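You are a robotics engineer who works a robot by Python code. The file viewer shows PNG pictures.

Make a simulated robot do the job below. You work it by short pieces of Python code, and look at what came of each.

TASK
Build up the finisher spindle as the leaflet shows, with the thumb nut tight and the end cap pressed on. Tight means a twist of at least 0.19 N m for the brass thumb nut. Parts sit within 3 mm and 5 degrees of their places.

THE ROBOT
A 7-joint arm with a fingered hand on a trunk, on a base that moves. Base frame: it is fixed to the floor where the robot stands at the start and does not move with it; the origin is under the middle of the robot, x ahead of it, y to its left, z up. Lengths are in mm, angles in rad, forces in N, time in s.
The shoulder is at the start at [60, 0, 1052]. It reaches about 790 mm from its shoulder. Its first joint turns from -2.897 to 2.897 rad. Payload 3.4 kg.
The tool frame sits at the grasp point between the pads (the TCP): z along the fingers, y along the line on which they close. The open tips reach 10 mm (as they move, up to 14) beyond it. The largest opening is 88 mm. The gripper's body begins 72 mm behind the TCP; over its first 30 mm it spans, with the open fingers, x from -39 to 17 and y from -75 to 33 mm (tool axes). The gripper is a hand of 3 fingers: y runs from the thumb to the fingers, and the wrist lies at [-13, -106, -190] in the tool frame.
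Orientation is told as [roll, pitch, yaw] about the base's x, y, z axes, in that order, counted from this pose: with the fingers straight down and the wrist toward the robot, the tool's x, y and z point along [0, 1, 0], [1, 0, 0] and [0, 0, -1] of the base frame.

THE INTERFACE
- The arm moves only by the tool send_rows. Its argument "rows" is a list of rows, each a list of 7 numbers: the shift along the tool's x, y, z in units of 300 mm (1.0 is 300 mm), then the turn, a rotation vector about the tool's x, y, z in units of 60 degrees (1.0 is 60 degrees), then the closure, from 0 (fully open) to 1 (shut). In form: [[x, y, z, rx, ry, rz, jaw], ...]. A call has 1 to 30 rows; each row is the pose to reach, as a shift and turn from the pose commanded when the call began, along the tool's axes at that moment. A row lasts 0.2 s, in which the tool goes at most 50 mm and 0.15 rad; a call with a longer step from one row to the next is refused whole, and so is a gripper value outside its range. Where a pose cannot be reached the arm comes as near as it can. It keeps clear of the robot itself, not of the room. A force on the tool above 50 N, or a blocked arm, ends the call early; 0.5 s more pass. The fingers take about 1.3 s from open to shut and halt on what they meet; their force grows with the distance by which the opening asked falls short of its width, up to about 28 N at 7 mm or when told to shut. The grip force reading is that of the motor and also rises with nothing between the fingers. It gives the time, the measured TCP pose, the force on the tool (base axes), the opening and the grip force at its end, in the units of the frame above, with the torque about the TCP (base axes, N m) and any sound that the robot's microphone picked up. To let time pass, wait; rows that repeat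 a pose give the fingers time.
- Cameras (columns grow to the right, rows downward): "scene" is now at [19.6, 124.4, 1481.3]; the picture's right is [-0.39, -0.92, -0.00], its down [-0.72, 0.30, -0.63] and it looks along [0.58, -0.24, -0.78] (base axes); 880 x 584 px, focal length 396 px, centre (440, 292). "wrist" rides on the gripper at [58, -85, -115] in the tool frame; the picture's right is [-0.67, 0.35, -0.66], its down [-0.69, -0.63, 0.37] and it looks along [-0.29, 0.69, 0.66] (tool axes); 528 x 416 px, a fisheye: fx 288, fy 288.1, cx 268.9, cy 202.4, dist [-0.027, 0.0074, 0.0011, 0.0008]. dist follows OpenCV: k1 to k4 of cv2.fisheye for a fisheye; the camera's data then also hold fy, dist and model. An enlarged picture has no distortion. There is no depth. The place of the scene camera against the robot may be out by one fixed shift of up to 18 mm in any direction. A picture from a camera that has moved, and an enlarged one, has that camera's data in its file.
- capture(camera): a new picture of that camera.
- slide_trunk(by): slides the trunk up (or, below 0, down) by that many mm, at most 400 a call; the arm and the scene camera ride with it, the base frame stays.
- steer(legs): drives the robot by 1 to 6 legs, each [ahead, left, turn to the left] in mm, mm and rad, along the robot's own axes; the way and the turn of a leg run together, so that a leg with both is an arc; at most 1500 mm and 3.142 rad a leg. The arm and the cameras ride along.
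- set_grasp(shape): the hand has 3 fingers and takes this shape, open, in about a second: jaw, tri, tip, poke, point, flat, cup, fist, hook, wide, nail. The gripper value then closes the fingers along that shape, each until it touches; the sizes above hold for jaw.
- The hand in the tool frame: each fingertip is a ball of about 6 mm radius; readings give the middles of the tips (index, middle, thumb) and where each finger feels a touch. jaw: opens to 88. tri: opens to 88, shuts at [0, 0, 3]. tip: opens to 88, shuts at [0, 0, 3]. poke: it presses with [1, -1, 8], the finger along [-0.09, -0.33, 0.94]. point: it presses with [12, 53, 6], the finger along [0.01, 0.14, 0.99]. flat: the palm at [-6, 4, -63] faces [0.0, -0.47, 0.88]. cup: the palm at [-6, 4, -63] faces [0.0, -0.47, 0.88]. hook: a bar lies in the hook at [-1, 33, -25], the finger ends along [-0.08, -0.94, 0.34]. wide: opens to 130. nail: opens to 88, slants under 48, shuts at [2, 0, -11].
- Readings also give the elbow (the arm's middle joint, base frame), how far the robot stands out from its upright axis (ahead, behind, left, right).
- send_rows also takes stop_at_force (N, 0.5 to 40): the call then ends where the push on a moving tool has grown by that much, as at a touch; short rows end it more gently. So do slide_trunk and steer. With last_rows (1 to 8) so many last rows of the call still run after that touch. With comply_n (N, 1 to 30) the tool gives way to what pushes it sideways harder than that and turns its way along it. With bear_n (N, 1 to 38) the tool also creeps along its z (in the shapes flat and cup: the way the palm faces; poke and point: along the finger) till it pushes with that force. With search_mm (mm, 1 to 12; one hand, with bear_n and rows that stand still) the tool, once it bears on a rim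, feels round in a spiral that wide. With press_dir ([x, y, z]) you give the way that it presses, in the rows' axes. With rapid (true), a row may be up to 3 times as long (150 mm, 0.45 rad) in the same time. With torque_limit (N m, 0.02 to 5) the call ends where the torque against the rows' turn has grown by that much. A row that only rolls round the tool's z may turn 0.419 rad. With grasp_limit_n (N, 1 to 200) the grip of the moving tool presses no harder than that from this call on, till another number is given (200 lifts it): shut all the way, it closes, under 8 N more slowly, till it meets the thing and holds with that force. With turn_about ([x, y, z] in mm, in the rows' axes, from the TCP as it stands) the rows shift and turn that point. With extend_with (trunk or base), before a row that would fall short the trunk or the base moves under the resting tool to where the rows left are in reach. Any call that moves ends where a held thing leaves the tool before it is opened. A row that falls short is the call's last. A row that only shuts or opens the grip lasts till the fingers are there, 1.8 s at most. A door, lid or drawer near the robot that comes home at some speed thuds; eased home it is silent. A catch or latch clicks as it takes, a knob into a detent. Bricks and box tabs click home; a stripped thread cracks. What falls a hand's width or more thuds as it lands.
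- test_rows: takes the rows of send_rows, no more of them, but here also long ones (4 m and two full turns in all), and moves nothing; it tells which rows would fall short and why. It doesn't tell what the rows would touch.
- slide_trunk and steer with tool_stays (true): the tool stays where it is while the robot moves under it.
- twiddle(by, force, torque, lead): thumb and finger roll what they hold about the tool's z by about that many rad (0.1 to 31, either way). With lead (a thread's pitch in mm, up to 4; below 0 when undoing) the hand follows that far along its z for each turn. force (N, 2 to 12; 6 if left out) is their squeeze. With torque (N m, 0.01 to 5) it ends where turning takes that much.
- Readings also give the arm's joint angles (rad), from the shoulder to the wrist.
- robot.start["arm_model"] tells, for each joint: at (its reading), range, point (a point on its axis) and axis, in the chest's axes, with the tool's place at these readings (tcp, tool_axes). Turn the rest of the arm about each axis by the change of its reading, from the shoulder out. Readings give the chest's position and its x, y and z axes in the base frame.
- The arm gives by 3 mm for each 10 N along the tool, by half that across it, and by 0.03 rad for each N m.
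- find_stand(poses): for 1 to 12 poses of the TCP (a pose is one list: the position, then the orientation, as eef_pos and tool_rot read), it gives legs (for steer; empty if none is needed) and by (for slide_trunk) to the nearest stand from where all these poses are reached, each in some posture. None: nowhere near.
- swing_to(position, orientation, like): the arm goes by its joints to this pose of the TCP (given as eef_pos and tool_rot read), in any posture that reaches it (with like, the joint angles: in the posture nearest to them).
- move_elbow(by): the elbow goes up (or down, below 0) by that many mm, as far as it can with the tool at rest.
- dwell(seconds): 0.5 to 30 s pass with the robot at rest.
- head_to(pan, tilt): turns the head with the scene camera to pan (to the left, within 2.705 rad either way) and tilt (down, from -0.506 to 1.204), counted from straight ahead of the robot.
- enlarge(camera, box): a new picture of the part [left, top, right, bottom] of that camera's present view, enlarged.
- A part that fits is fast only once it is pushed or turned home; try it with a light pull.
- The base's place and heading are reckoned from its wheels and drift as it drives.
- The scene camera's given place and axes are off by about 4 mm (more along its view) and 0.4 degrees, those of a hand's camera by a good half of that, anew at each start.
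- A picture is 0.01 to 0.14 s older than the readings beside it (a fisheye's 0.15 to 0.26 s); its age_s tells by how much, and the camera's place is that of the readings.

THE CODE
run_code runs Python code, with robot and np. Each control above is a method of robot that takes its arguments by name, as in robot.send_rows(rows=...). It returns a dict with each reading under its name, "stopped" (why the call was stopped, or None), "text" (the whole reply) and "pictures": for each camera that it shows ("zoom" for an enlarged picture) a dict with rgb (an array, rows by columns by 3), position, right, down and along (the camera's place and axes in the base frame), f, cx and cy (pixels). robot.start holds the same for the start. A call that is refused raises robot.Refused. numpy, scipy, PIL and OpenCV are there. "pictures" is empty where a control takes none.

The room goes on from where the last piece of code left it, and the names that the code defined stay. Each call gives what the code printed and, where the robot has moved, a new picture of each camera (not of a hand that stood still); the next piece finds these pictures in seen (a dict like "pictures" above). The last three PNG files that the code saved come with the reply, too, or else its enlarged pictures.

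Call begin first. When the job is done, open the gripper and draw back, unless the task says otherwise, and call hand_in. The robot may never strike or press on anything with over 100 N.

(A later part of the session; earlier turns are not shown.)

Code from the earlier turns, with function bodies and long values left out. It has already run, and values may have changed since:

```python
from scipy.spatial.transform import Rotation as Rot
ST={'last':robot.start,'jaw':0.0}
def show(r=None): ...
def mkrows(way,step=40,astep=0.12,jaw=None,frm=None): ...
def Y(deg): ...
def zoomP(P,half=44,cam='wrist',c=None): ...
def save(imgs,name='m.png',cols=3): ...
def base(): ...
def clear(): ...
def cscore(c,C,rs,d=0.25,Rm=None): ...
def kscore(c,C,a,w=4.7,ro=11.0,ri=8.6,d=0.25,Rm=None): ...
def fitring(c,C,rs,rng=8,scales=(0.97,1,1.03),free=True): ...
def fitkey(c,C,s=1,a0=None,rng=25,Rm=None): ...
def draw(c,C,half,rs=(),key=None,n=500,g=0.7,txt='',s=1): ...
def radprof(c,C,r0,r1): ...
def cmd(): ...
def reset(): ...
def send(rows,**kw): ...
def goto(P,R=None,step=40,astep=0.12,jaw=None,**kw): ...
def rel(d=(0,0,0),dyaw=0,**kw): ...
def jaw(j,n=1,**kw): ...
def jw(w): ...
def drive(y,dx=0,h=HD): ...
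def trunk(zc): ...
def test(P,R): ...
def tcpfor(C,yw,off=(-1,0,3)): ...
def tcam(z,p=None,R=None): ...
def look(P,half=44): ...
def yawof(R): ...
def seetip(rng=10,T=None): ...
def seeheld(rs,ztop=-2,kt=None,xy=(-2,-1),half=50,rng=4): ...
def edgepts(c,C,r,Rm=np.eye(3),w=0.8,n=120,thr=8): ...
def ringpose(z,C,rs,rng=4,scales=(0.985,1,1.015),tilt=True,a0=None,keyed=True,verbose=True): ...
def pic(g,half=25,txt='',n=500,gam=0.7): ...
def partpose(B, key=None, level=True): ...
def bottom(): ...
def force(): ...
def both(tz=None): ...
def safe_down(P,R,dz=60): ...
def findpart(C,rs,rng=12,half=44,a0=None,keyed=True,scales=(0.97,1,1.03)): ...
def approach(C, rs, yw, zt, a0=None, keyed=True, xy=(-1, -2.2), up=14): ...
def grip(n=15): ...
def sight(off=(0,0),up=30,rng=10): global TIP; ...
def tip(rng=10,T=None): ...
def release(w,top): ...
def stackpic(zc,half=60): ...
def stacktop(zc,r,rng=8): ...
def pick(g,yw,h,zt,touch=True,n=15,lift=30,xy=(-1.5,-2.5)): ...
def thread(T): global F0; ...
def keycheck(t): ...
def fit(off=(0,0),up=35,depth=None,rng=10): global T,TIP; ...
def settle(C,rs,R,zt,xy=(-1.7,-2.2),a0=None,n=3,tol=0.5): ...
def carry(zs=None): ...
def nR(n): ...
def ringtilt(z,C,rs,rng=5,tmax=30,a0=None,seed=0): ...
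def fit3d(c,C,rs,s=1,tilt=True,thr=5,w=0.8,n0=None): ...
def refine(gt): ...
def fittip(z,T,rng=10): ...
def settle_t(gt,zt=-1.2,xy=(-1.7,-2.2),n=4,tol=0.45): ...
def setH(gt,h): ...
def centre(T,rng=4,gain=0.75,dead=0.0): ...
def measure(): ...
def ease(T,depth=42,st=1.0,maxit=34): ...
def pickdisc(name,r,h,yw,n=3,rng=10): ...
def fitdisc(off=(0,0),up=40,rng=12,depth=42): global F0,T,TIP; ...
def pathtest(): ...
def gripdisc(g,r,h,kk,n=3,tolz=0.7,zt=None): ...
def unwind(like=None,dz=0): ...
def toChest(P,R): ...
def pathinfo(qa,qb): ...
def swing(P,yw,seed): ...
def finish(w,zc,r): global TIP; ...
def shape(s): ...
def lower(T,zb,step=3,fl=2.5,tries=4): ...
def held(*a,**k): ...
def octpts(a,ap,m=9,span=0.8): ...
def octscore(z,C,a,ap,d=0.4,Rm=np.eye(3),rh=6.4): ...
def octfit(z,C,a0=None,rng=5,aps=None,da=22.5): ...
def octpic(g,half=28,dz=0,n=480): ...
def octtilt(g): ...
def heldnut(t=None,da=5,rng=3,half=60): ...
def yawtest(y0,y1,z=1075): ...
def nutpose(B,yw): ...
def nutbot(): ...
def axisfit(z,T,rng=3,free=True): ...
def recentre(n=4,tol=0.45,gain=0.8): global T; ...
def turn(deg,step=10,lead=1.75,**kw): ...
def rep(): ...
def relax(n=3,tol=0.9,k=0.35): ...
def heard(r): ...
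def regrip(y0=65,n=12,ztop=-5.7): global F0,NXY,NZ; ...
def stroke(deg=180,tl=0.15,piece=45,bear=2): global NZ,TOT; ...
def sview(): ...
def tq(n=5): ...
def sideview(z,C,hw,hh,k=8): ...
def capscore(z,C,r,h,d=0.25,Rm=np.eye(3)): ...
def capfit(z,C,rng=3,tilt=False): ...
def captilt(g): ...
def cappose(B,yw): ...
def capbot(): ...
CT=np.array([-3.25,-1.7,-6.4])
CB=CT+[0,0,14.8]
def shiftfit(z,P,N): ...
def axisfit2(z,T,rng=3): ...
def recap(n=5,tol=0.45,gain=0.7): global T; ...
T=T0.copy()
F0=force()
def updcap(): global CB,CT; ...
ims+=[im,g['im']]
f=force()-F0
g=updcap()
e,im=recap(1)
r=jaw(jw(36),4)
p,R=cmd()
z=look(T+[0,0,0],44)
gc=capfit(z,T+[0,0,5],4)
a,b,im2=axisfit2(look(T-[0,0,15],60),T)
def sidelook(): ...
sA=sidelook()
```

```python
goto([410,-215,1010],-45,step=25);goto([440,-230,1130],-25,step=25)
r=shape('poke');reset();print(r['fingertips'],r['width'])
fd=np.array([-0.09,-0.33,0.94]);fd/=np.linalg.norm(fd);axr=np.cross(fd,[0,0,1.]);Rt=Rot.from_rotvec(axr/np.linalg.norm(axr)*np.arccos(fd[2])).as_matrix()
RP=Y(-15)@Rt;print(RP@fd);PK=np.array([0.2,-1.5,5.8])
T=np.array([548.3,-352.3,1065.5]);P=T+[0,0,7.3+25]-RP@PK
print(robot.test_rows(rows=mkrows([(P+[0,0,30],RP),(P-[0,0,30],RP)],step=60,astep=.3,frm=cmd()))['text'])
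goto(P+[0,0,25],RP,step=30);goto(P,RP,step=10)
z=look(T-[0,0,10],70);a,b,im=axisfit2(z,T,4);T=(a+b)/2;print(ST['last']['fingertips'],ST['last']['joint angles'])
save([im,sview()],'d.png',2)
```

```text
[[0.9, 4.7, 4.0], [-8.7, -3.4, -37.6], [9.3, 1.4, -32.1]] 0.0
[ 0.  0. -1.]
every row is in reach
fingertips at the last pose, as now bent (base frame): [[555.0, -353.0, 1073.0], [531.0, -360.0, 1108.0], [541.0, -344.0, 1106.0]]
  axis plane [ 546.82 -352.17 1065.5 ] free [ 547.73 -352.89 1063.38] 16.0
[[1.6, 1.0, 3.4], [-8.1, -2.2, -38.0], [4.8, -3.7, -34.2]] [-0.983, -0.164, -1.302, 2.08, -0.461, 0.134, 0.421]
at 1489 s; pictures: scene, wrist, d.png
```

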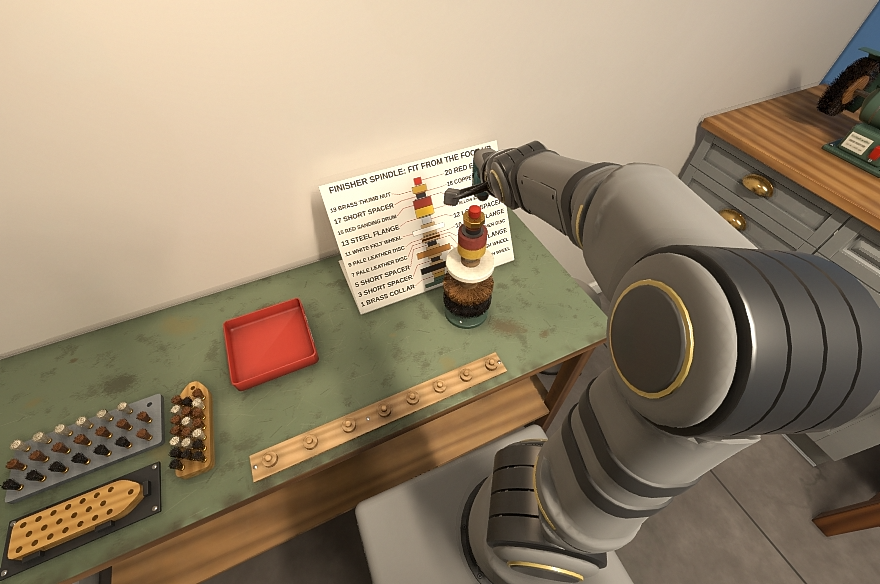

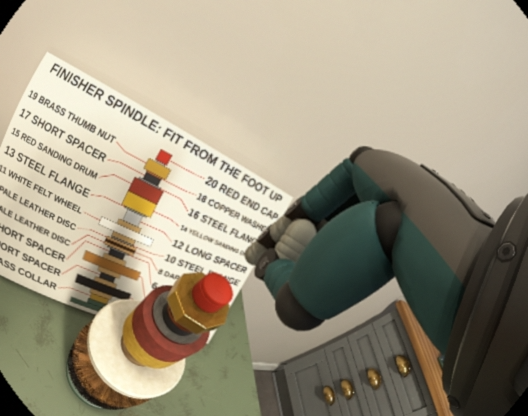

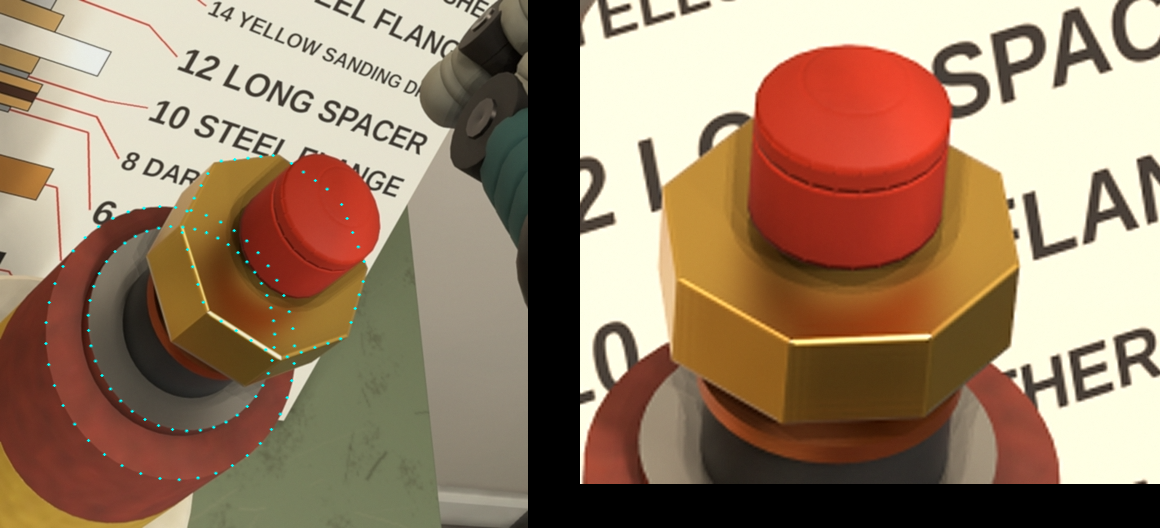

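```python
goto(T+[0,0,7.3+6]-RP@PK,RP,step=5);z=look(T-[0,0,10],70);a,b,im=axisfit2(z,T,3);T=(a+b)/2
goto(T+[0,0,7.3+4]-RP@PK,RP,step=2);F0=force()
r=rel([0,0,-10],step=1,stop_at_force=2);print(heard(r),force()-F0,ST['last']['touch']);p,R=cmd();print('finger point - cap top',p+R@PK-(T+[0,0,7.3]))
save([look(T+[0,0,5],44)['rgb'],zoomP([548.5,-355,1070],24,'scene')['rgb']],'d.png',2)
```

```text
axis plane [ 547.23 -351.35 1064.44] free [ 547.35 -351.44 1064.26] 16.3
STOPPED: stopped in row 8: the force on the tool changed by as much as was asked; the commanded pose now lies on the row's line, as far along as the tool got
[] [0.01 0.04 1.28] [[1.8, 1.2, 8.5], None, None]
finger point - cap top [ 0.07 -0.91 -1.88]
at 1495 s; pictures: scene, wrist, d.png
```

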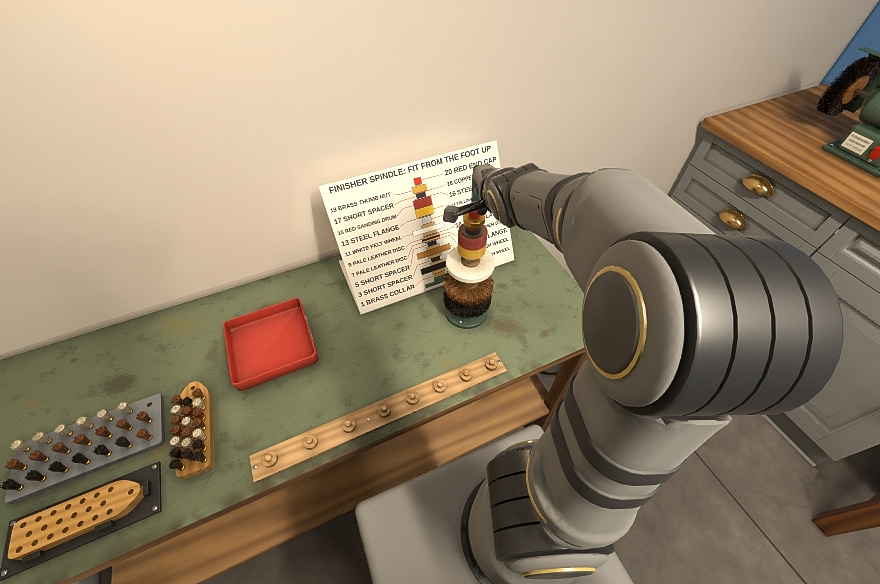

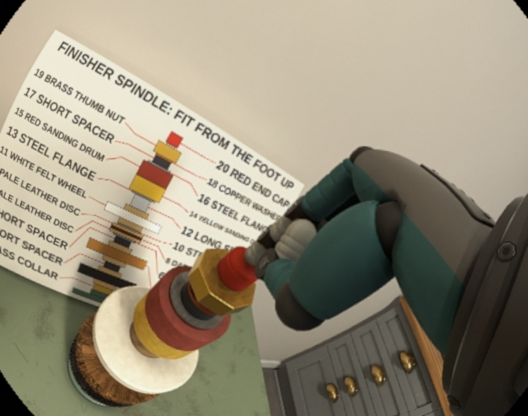

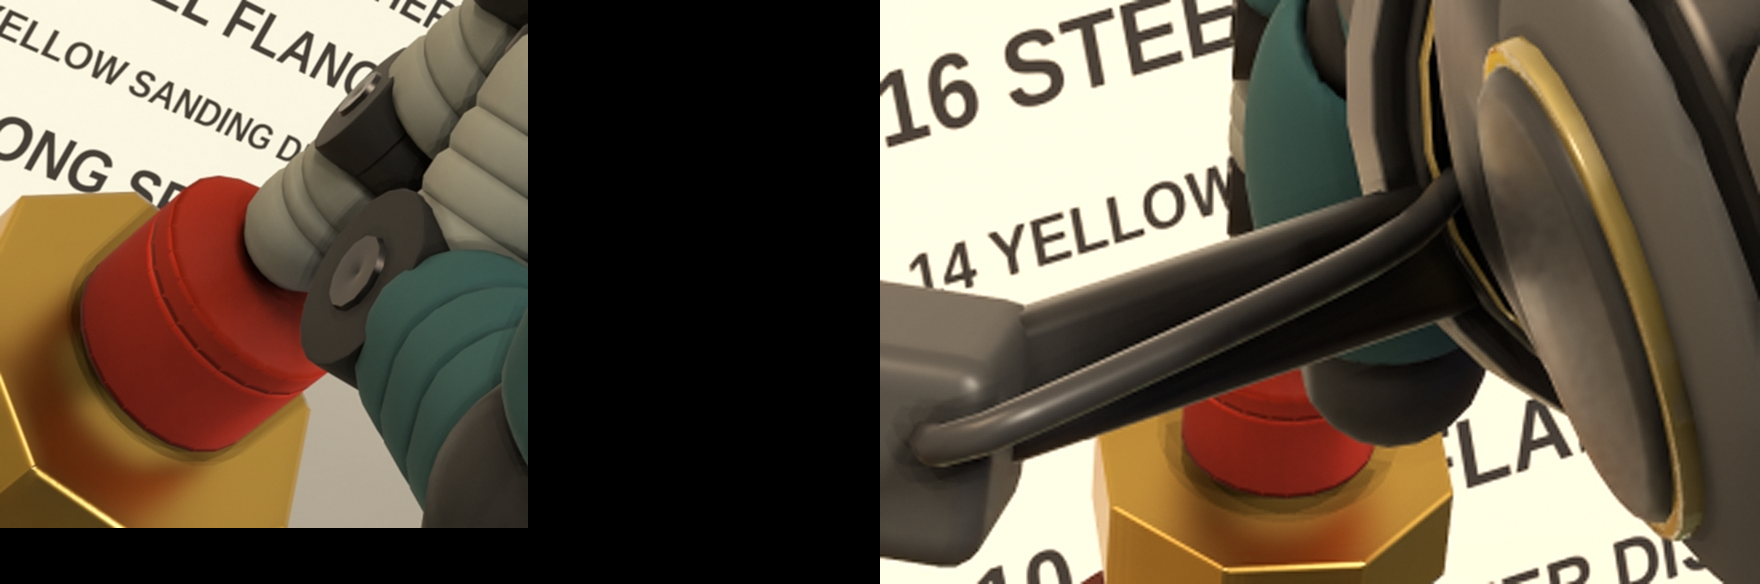

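```python
ims=[look(T+[0,0,5],44)['rgb']]
jaw(0,1,grasp_limit_n=200)
for n in (6,12,20):
    r=jaw(0,8,bear_n=n);print(n,r['stopped'],r['eef_pos'],r['contact_force'],r['fingertips'][0],r['touch'][0],heard(r));ims.append(look(T+[0,0,5],44)['rgb'])
    if np.hypot(*r['contact_force'][:2])>0.5*n+2:break
r=rel([0,0,30],step=5);print(heard(r));save(ims,'d.png',2)
```

```text
6 None [546.9, -353.1, 1075.7] [0.2, 0.1, 5.9] [1.8, 0.5, 2.9] [0.9, 2.2, 9.2] []
12 None [547.1, -353.4, 1075.2] [-1.5, 0.3, 10.1] [2.3, -0.4, 2.1] [1.1, 1.9, 8.6] []
20 None [548.3, -352.5, 1077.0] [-2.9, -0.8, 17.6] [1.7, -1.3, 2.3] [0.8, 1.7, 8.4] []
OFF [-0.9  0.4 -7. ] time: 1502.9
eef_pos: [547.4, -352.1, 1100.0]
tool_rot: [0.095, -0.334, -0.281]
contact_force: [0.2, 0.3, -0.7]
torque: [-0.01, -0.02, -0.01]
width: 0.0
grasp_force: 0.1
shape: poke
fingertips: [[1.7,
[]
at 1503 s; pictures: scene, wrist, d.png
```

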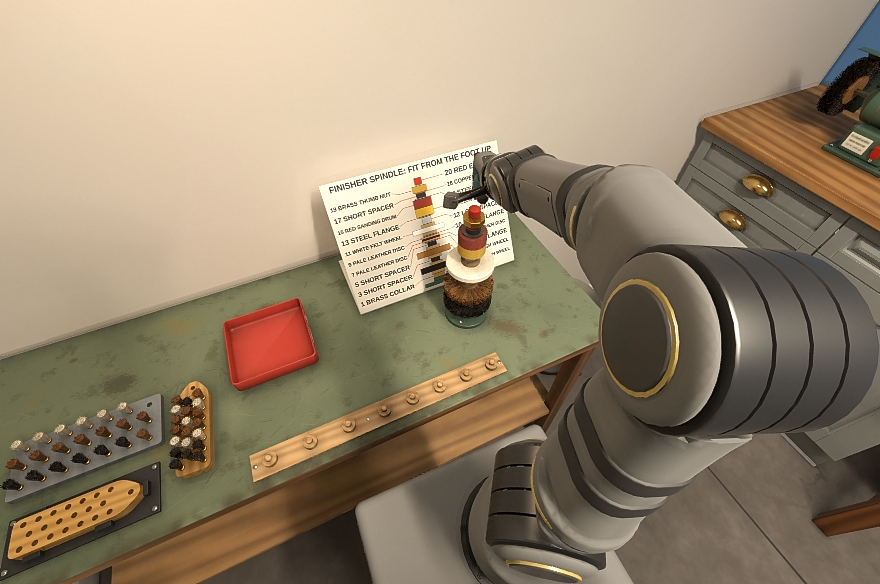

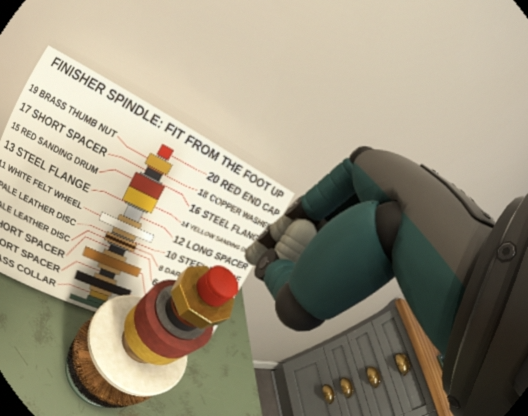

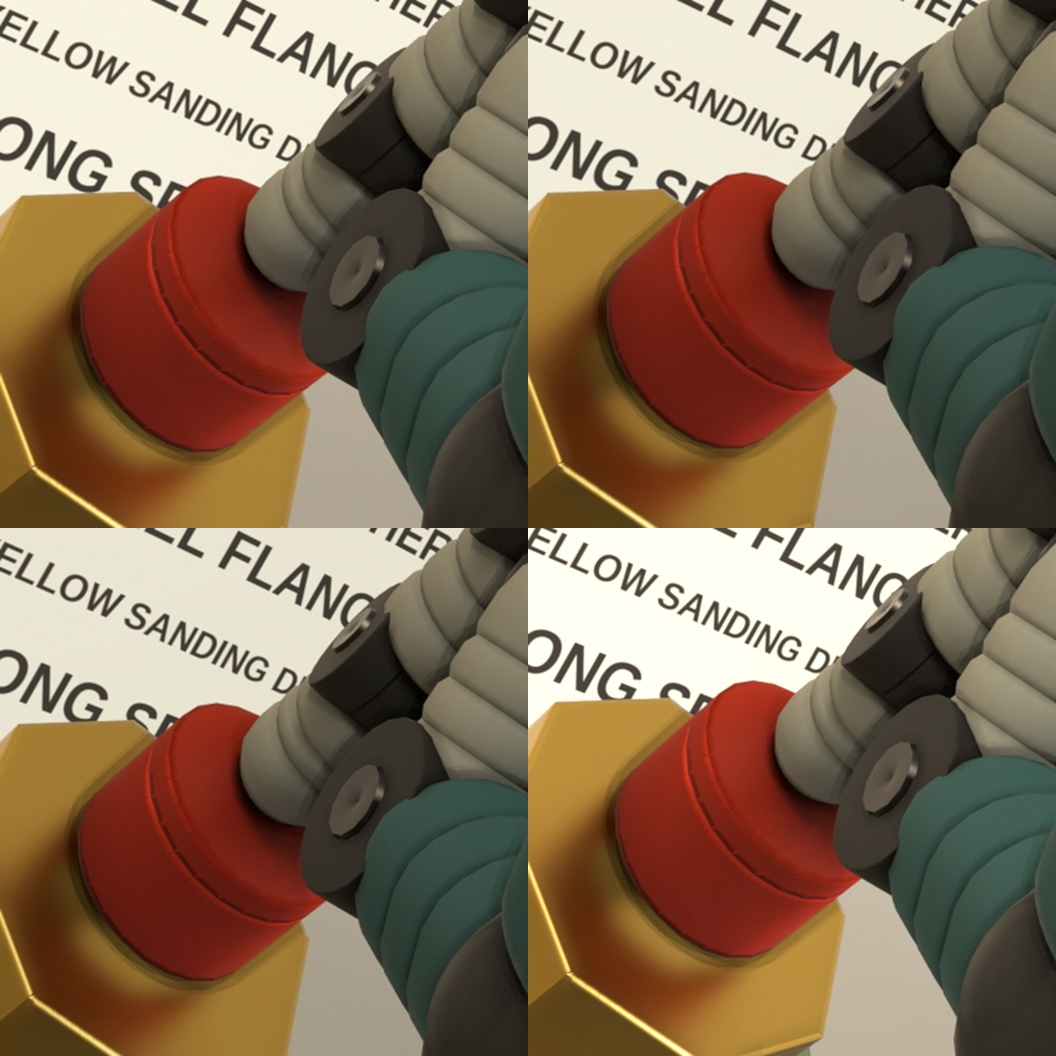

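```python
goto([530,-345,1135],-10,step=20);shape('jaw');reset();jaw(jw(36),3)
CT=np.array([-2.6,-1.9,-5.0]);Cc=np.array([548.2,-352.4,1069.0])
goto(tcpfor(Cc+[0,0,25],-10,CT),-10,step=12);g=capfit(look(Cc,40),Cc,4);Cc=(g['C']+g['Cp'])/2
goto(tcpfor(Cc+[0,0,5],-10,CT),-10,step=5);g=capfit(look(Cc,40),Cc);Cc=(g['C']+g['Cp'])/2
goto(tcpfor(Cc,-10,CT),-10,step=2,stop_at_force=2)
for i in range(3):
    g=capfit(look(Cc,40),Cc);Cc=(g['C']+g['Cp'])/2;p,R=cmd();e=Cc-(p+R@CT)
    if np.abs(e).max()<0.8:break
    rel(0.7*e)
F0=force();jaw(jw(26),3);grip(6);print(relax(2,1.0));ims=[look(Cc,44)['rgb']]
for i in range(6):
    r=rel([0,0,0.5],step=0.5);r2=jaw(1,3);f=np.array(r2['mean force'])-F0;print(cmd()[0],f,heard(r),heard(r2))
    if f[2]<-1.3:break
ims.append(look(Cc,44)['rgb']);save(ims,'d.png',2)
```

```text
cap plane [ 549.91 -353.7  1069.  ] free [ 548.79 -352.54 1071.17] sc 19.3 | tool [-3.53 -1.31 18.95] [-2.59 -2.61 16.78]
  cap plane [ 548.8  -353.41 1070.08] free [ 547.64 -352.21 1072.12] sc 20.6 | tool [-3.42 -2.03 -0.17] [-2.43 -3.37 -2.2 ]
  cap plane [ 547.63 -351.61 1071.1 ] free [ 547.56 -351.56 1071.2 ] sc 21.6 | tool [-1.61 -2.71 -5.53] [-1.57 -2.79 -5.63]
  cap plane [ 547.72 -352.05 1071.15] free [ 547.33 -351.6  1071.86] sc 21.9 | tool [-2.87 -1.85 -5.39] [-2.5  -2.31 -6.1 ]
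w 15.0 g 4.0 [[5.3, 13.2, 3.8], [-9.8, 16.1, 2.3], [-0.5, -14.2, 2.9]] [[1.4, 10.5, 2.9], [-8.2, 11.6, 3.7], [-2.1, -9.0, 1.7]] [1.41, 0.65, 0.18]
[0.09 0.9  0.  ]
[ 550.7  -349.23 1066.08] [0.28 1.04 0.11] [] []
[ 550.64 -349.22 1066.57] [ 1.03  1.62 -0.51] [] []
[ 550.65 -349.26 1067.18] [ 0.78  2.68 -0.86] [] []
[ 550.65 -349.26 1067.68] [ 0.61  2.88 -0.61] [] []
[ 550.65 -349.26 1068.18] [ 1.25  2.6  -3.88] [] []
at 1525 s; pictures: scene, wrist, d.png
```

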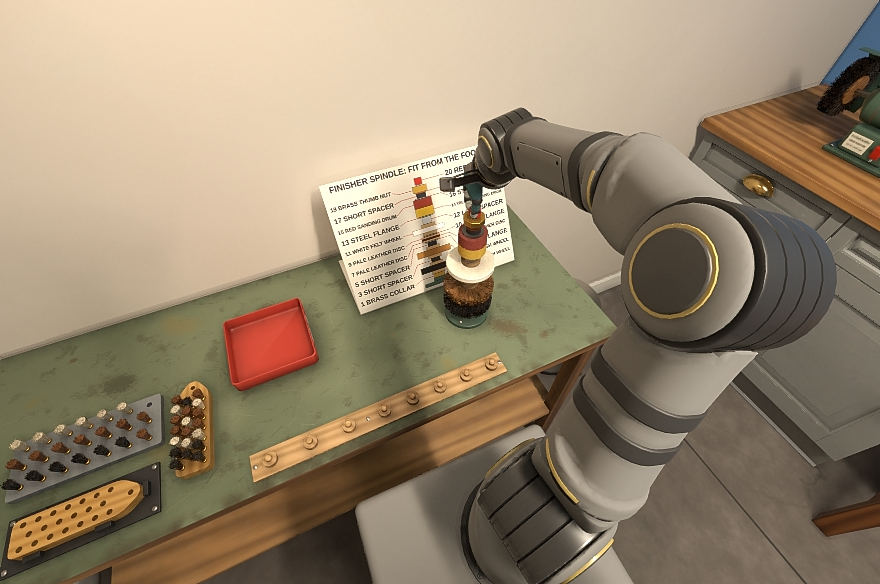

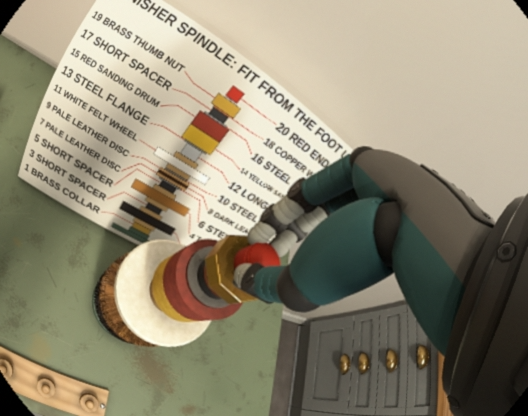

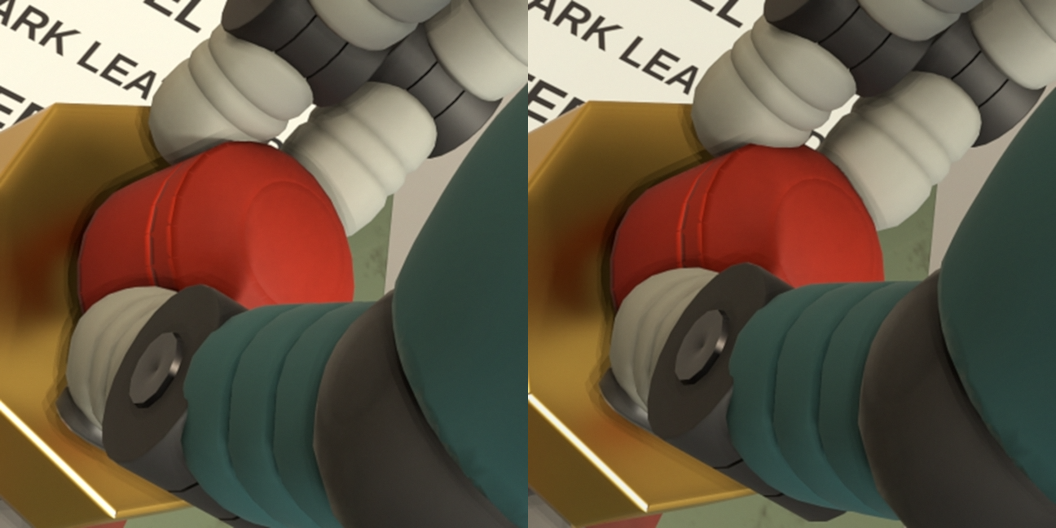

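```python
rel([0,0,-1.2],step=0.6);r=jaw(jw(40),4);print(heard(r));p,R=cmd();r=goto([p[0],p[1],1125],R,step=10);print(heard(r))
goto([500,-335,1120],-10);gn=octtilt(octfit(look([548,-352,1052],50),[548,-352,1052],30,rng=4,da=10));print('nut angle',gn['a'])
sB=sidelook();z2=look([548,-352,915],125);sC=sideview(z2,np.array([548,-352,915.]),90,165,2.2)
goto([400,-200,1010],-40,step=25);goto([360,-100,1100],-10,step=30,jaw=0.0);jaw(0,3);show()
zl=zoomP([600,-330,930],105,'scene')
save([sB,sC],'d.png',2);save([zl['rgb']],'e.png',1)
```

```text
[]
[]
oct plane [ 546.68 -350.59 1052.  ] scale [ 546.27 -350.29 1052.61] a 30.5 ap 19.47 sc 13.0
nut angle 30.7557786676597
every row is in reach
[477, 297, 249, 185] [-0.545, 0.031, -0.328, 2.473, -1.103, 0.637, 2.023]
t 1540.7 pos [357.1, -101.2, 1099.7] rot [ -0.17   0.17 -10.31] F [-0.5, -1.3, -0.3] T [0.0, 0.0, -0.01] w 81.9 g 0.0
at 1541 s; pictures: scene, wrist, d.png, e.png
```

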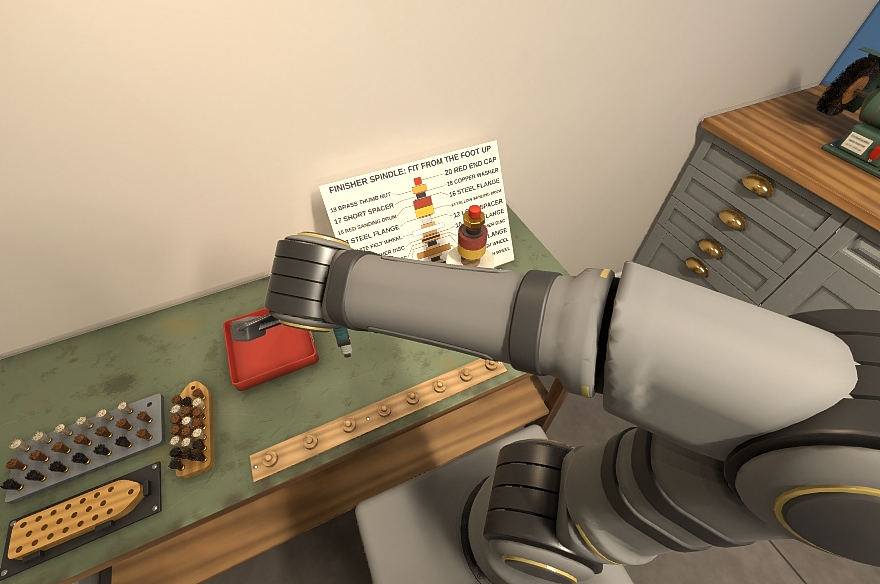

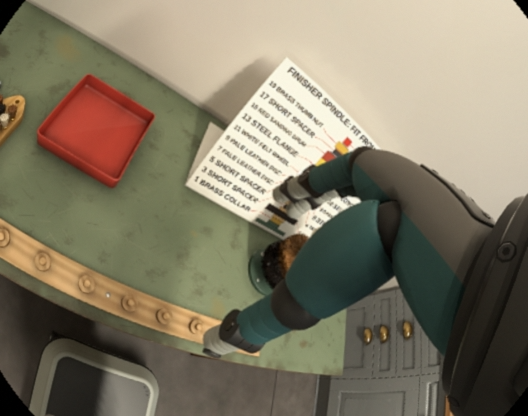

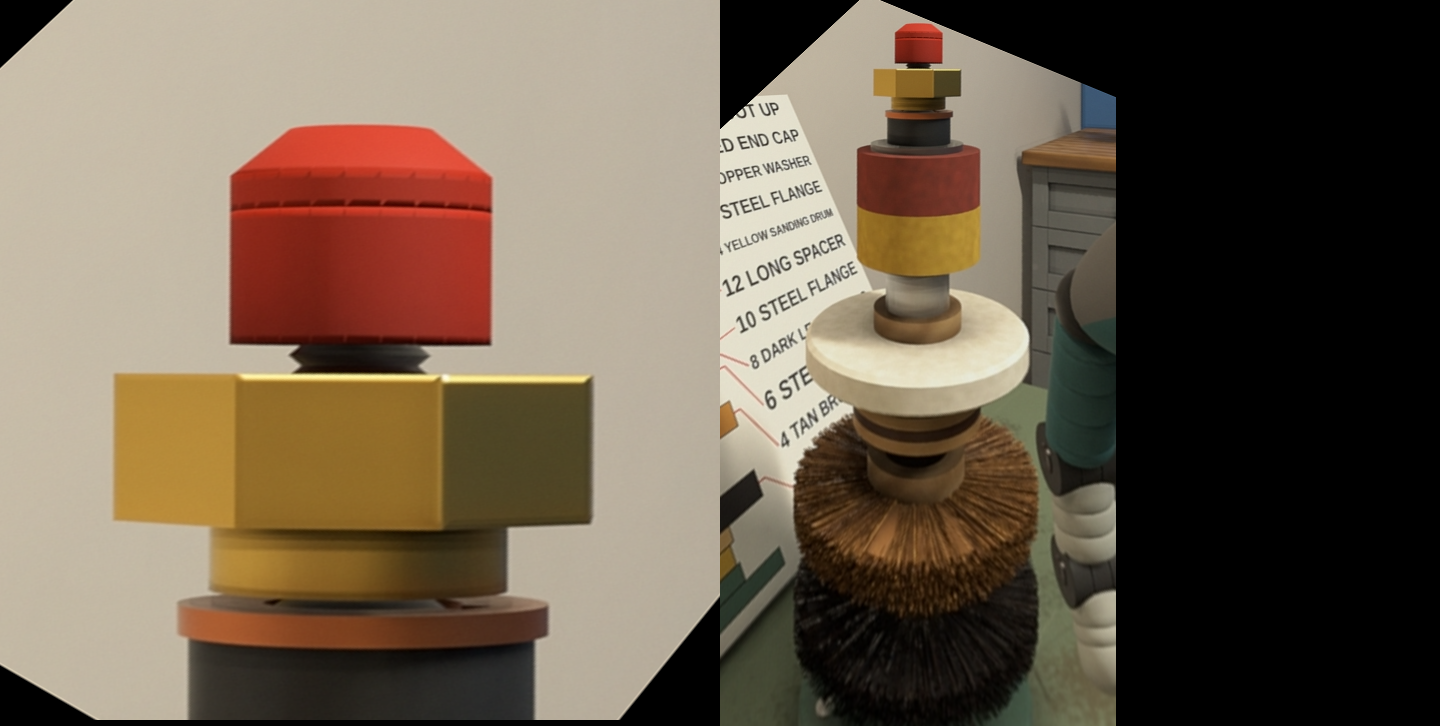

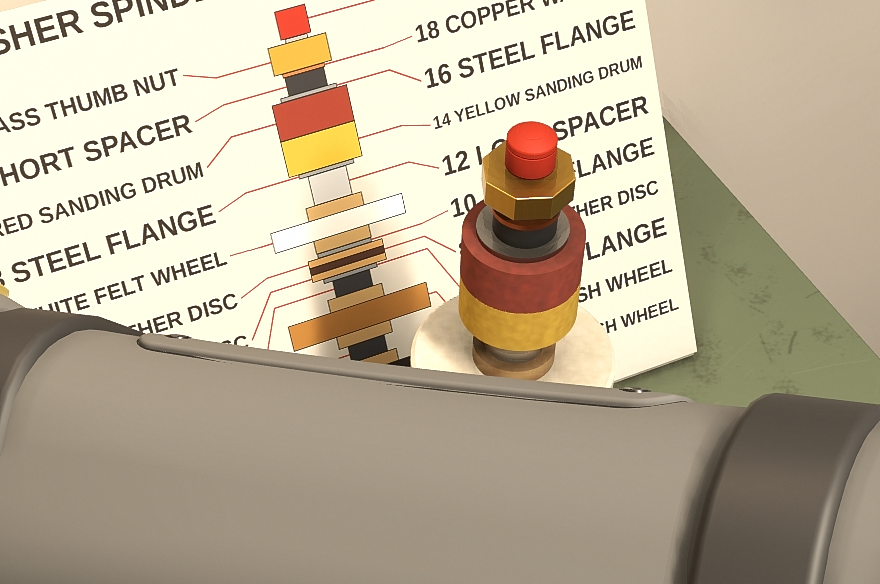

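Request:
hand_in()

```text
Handed in.
```

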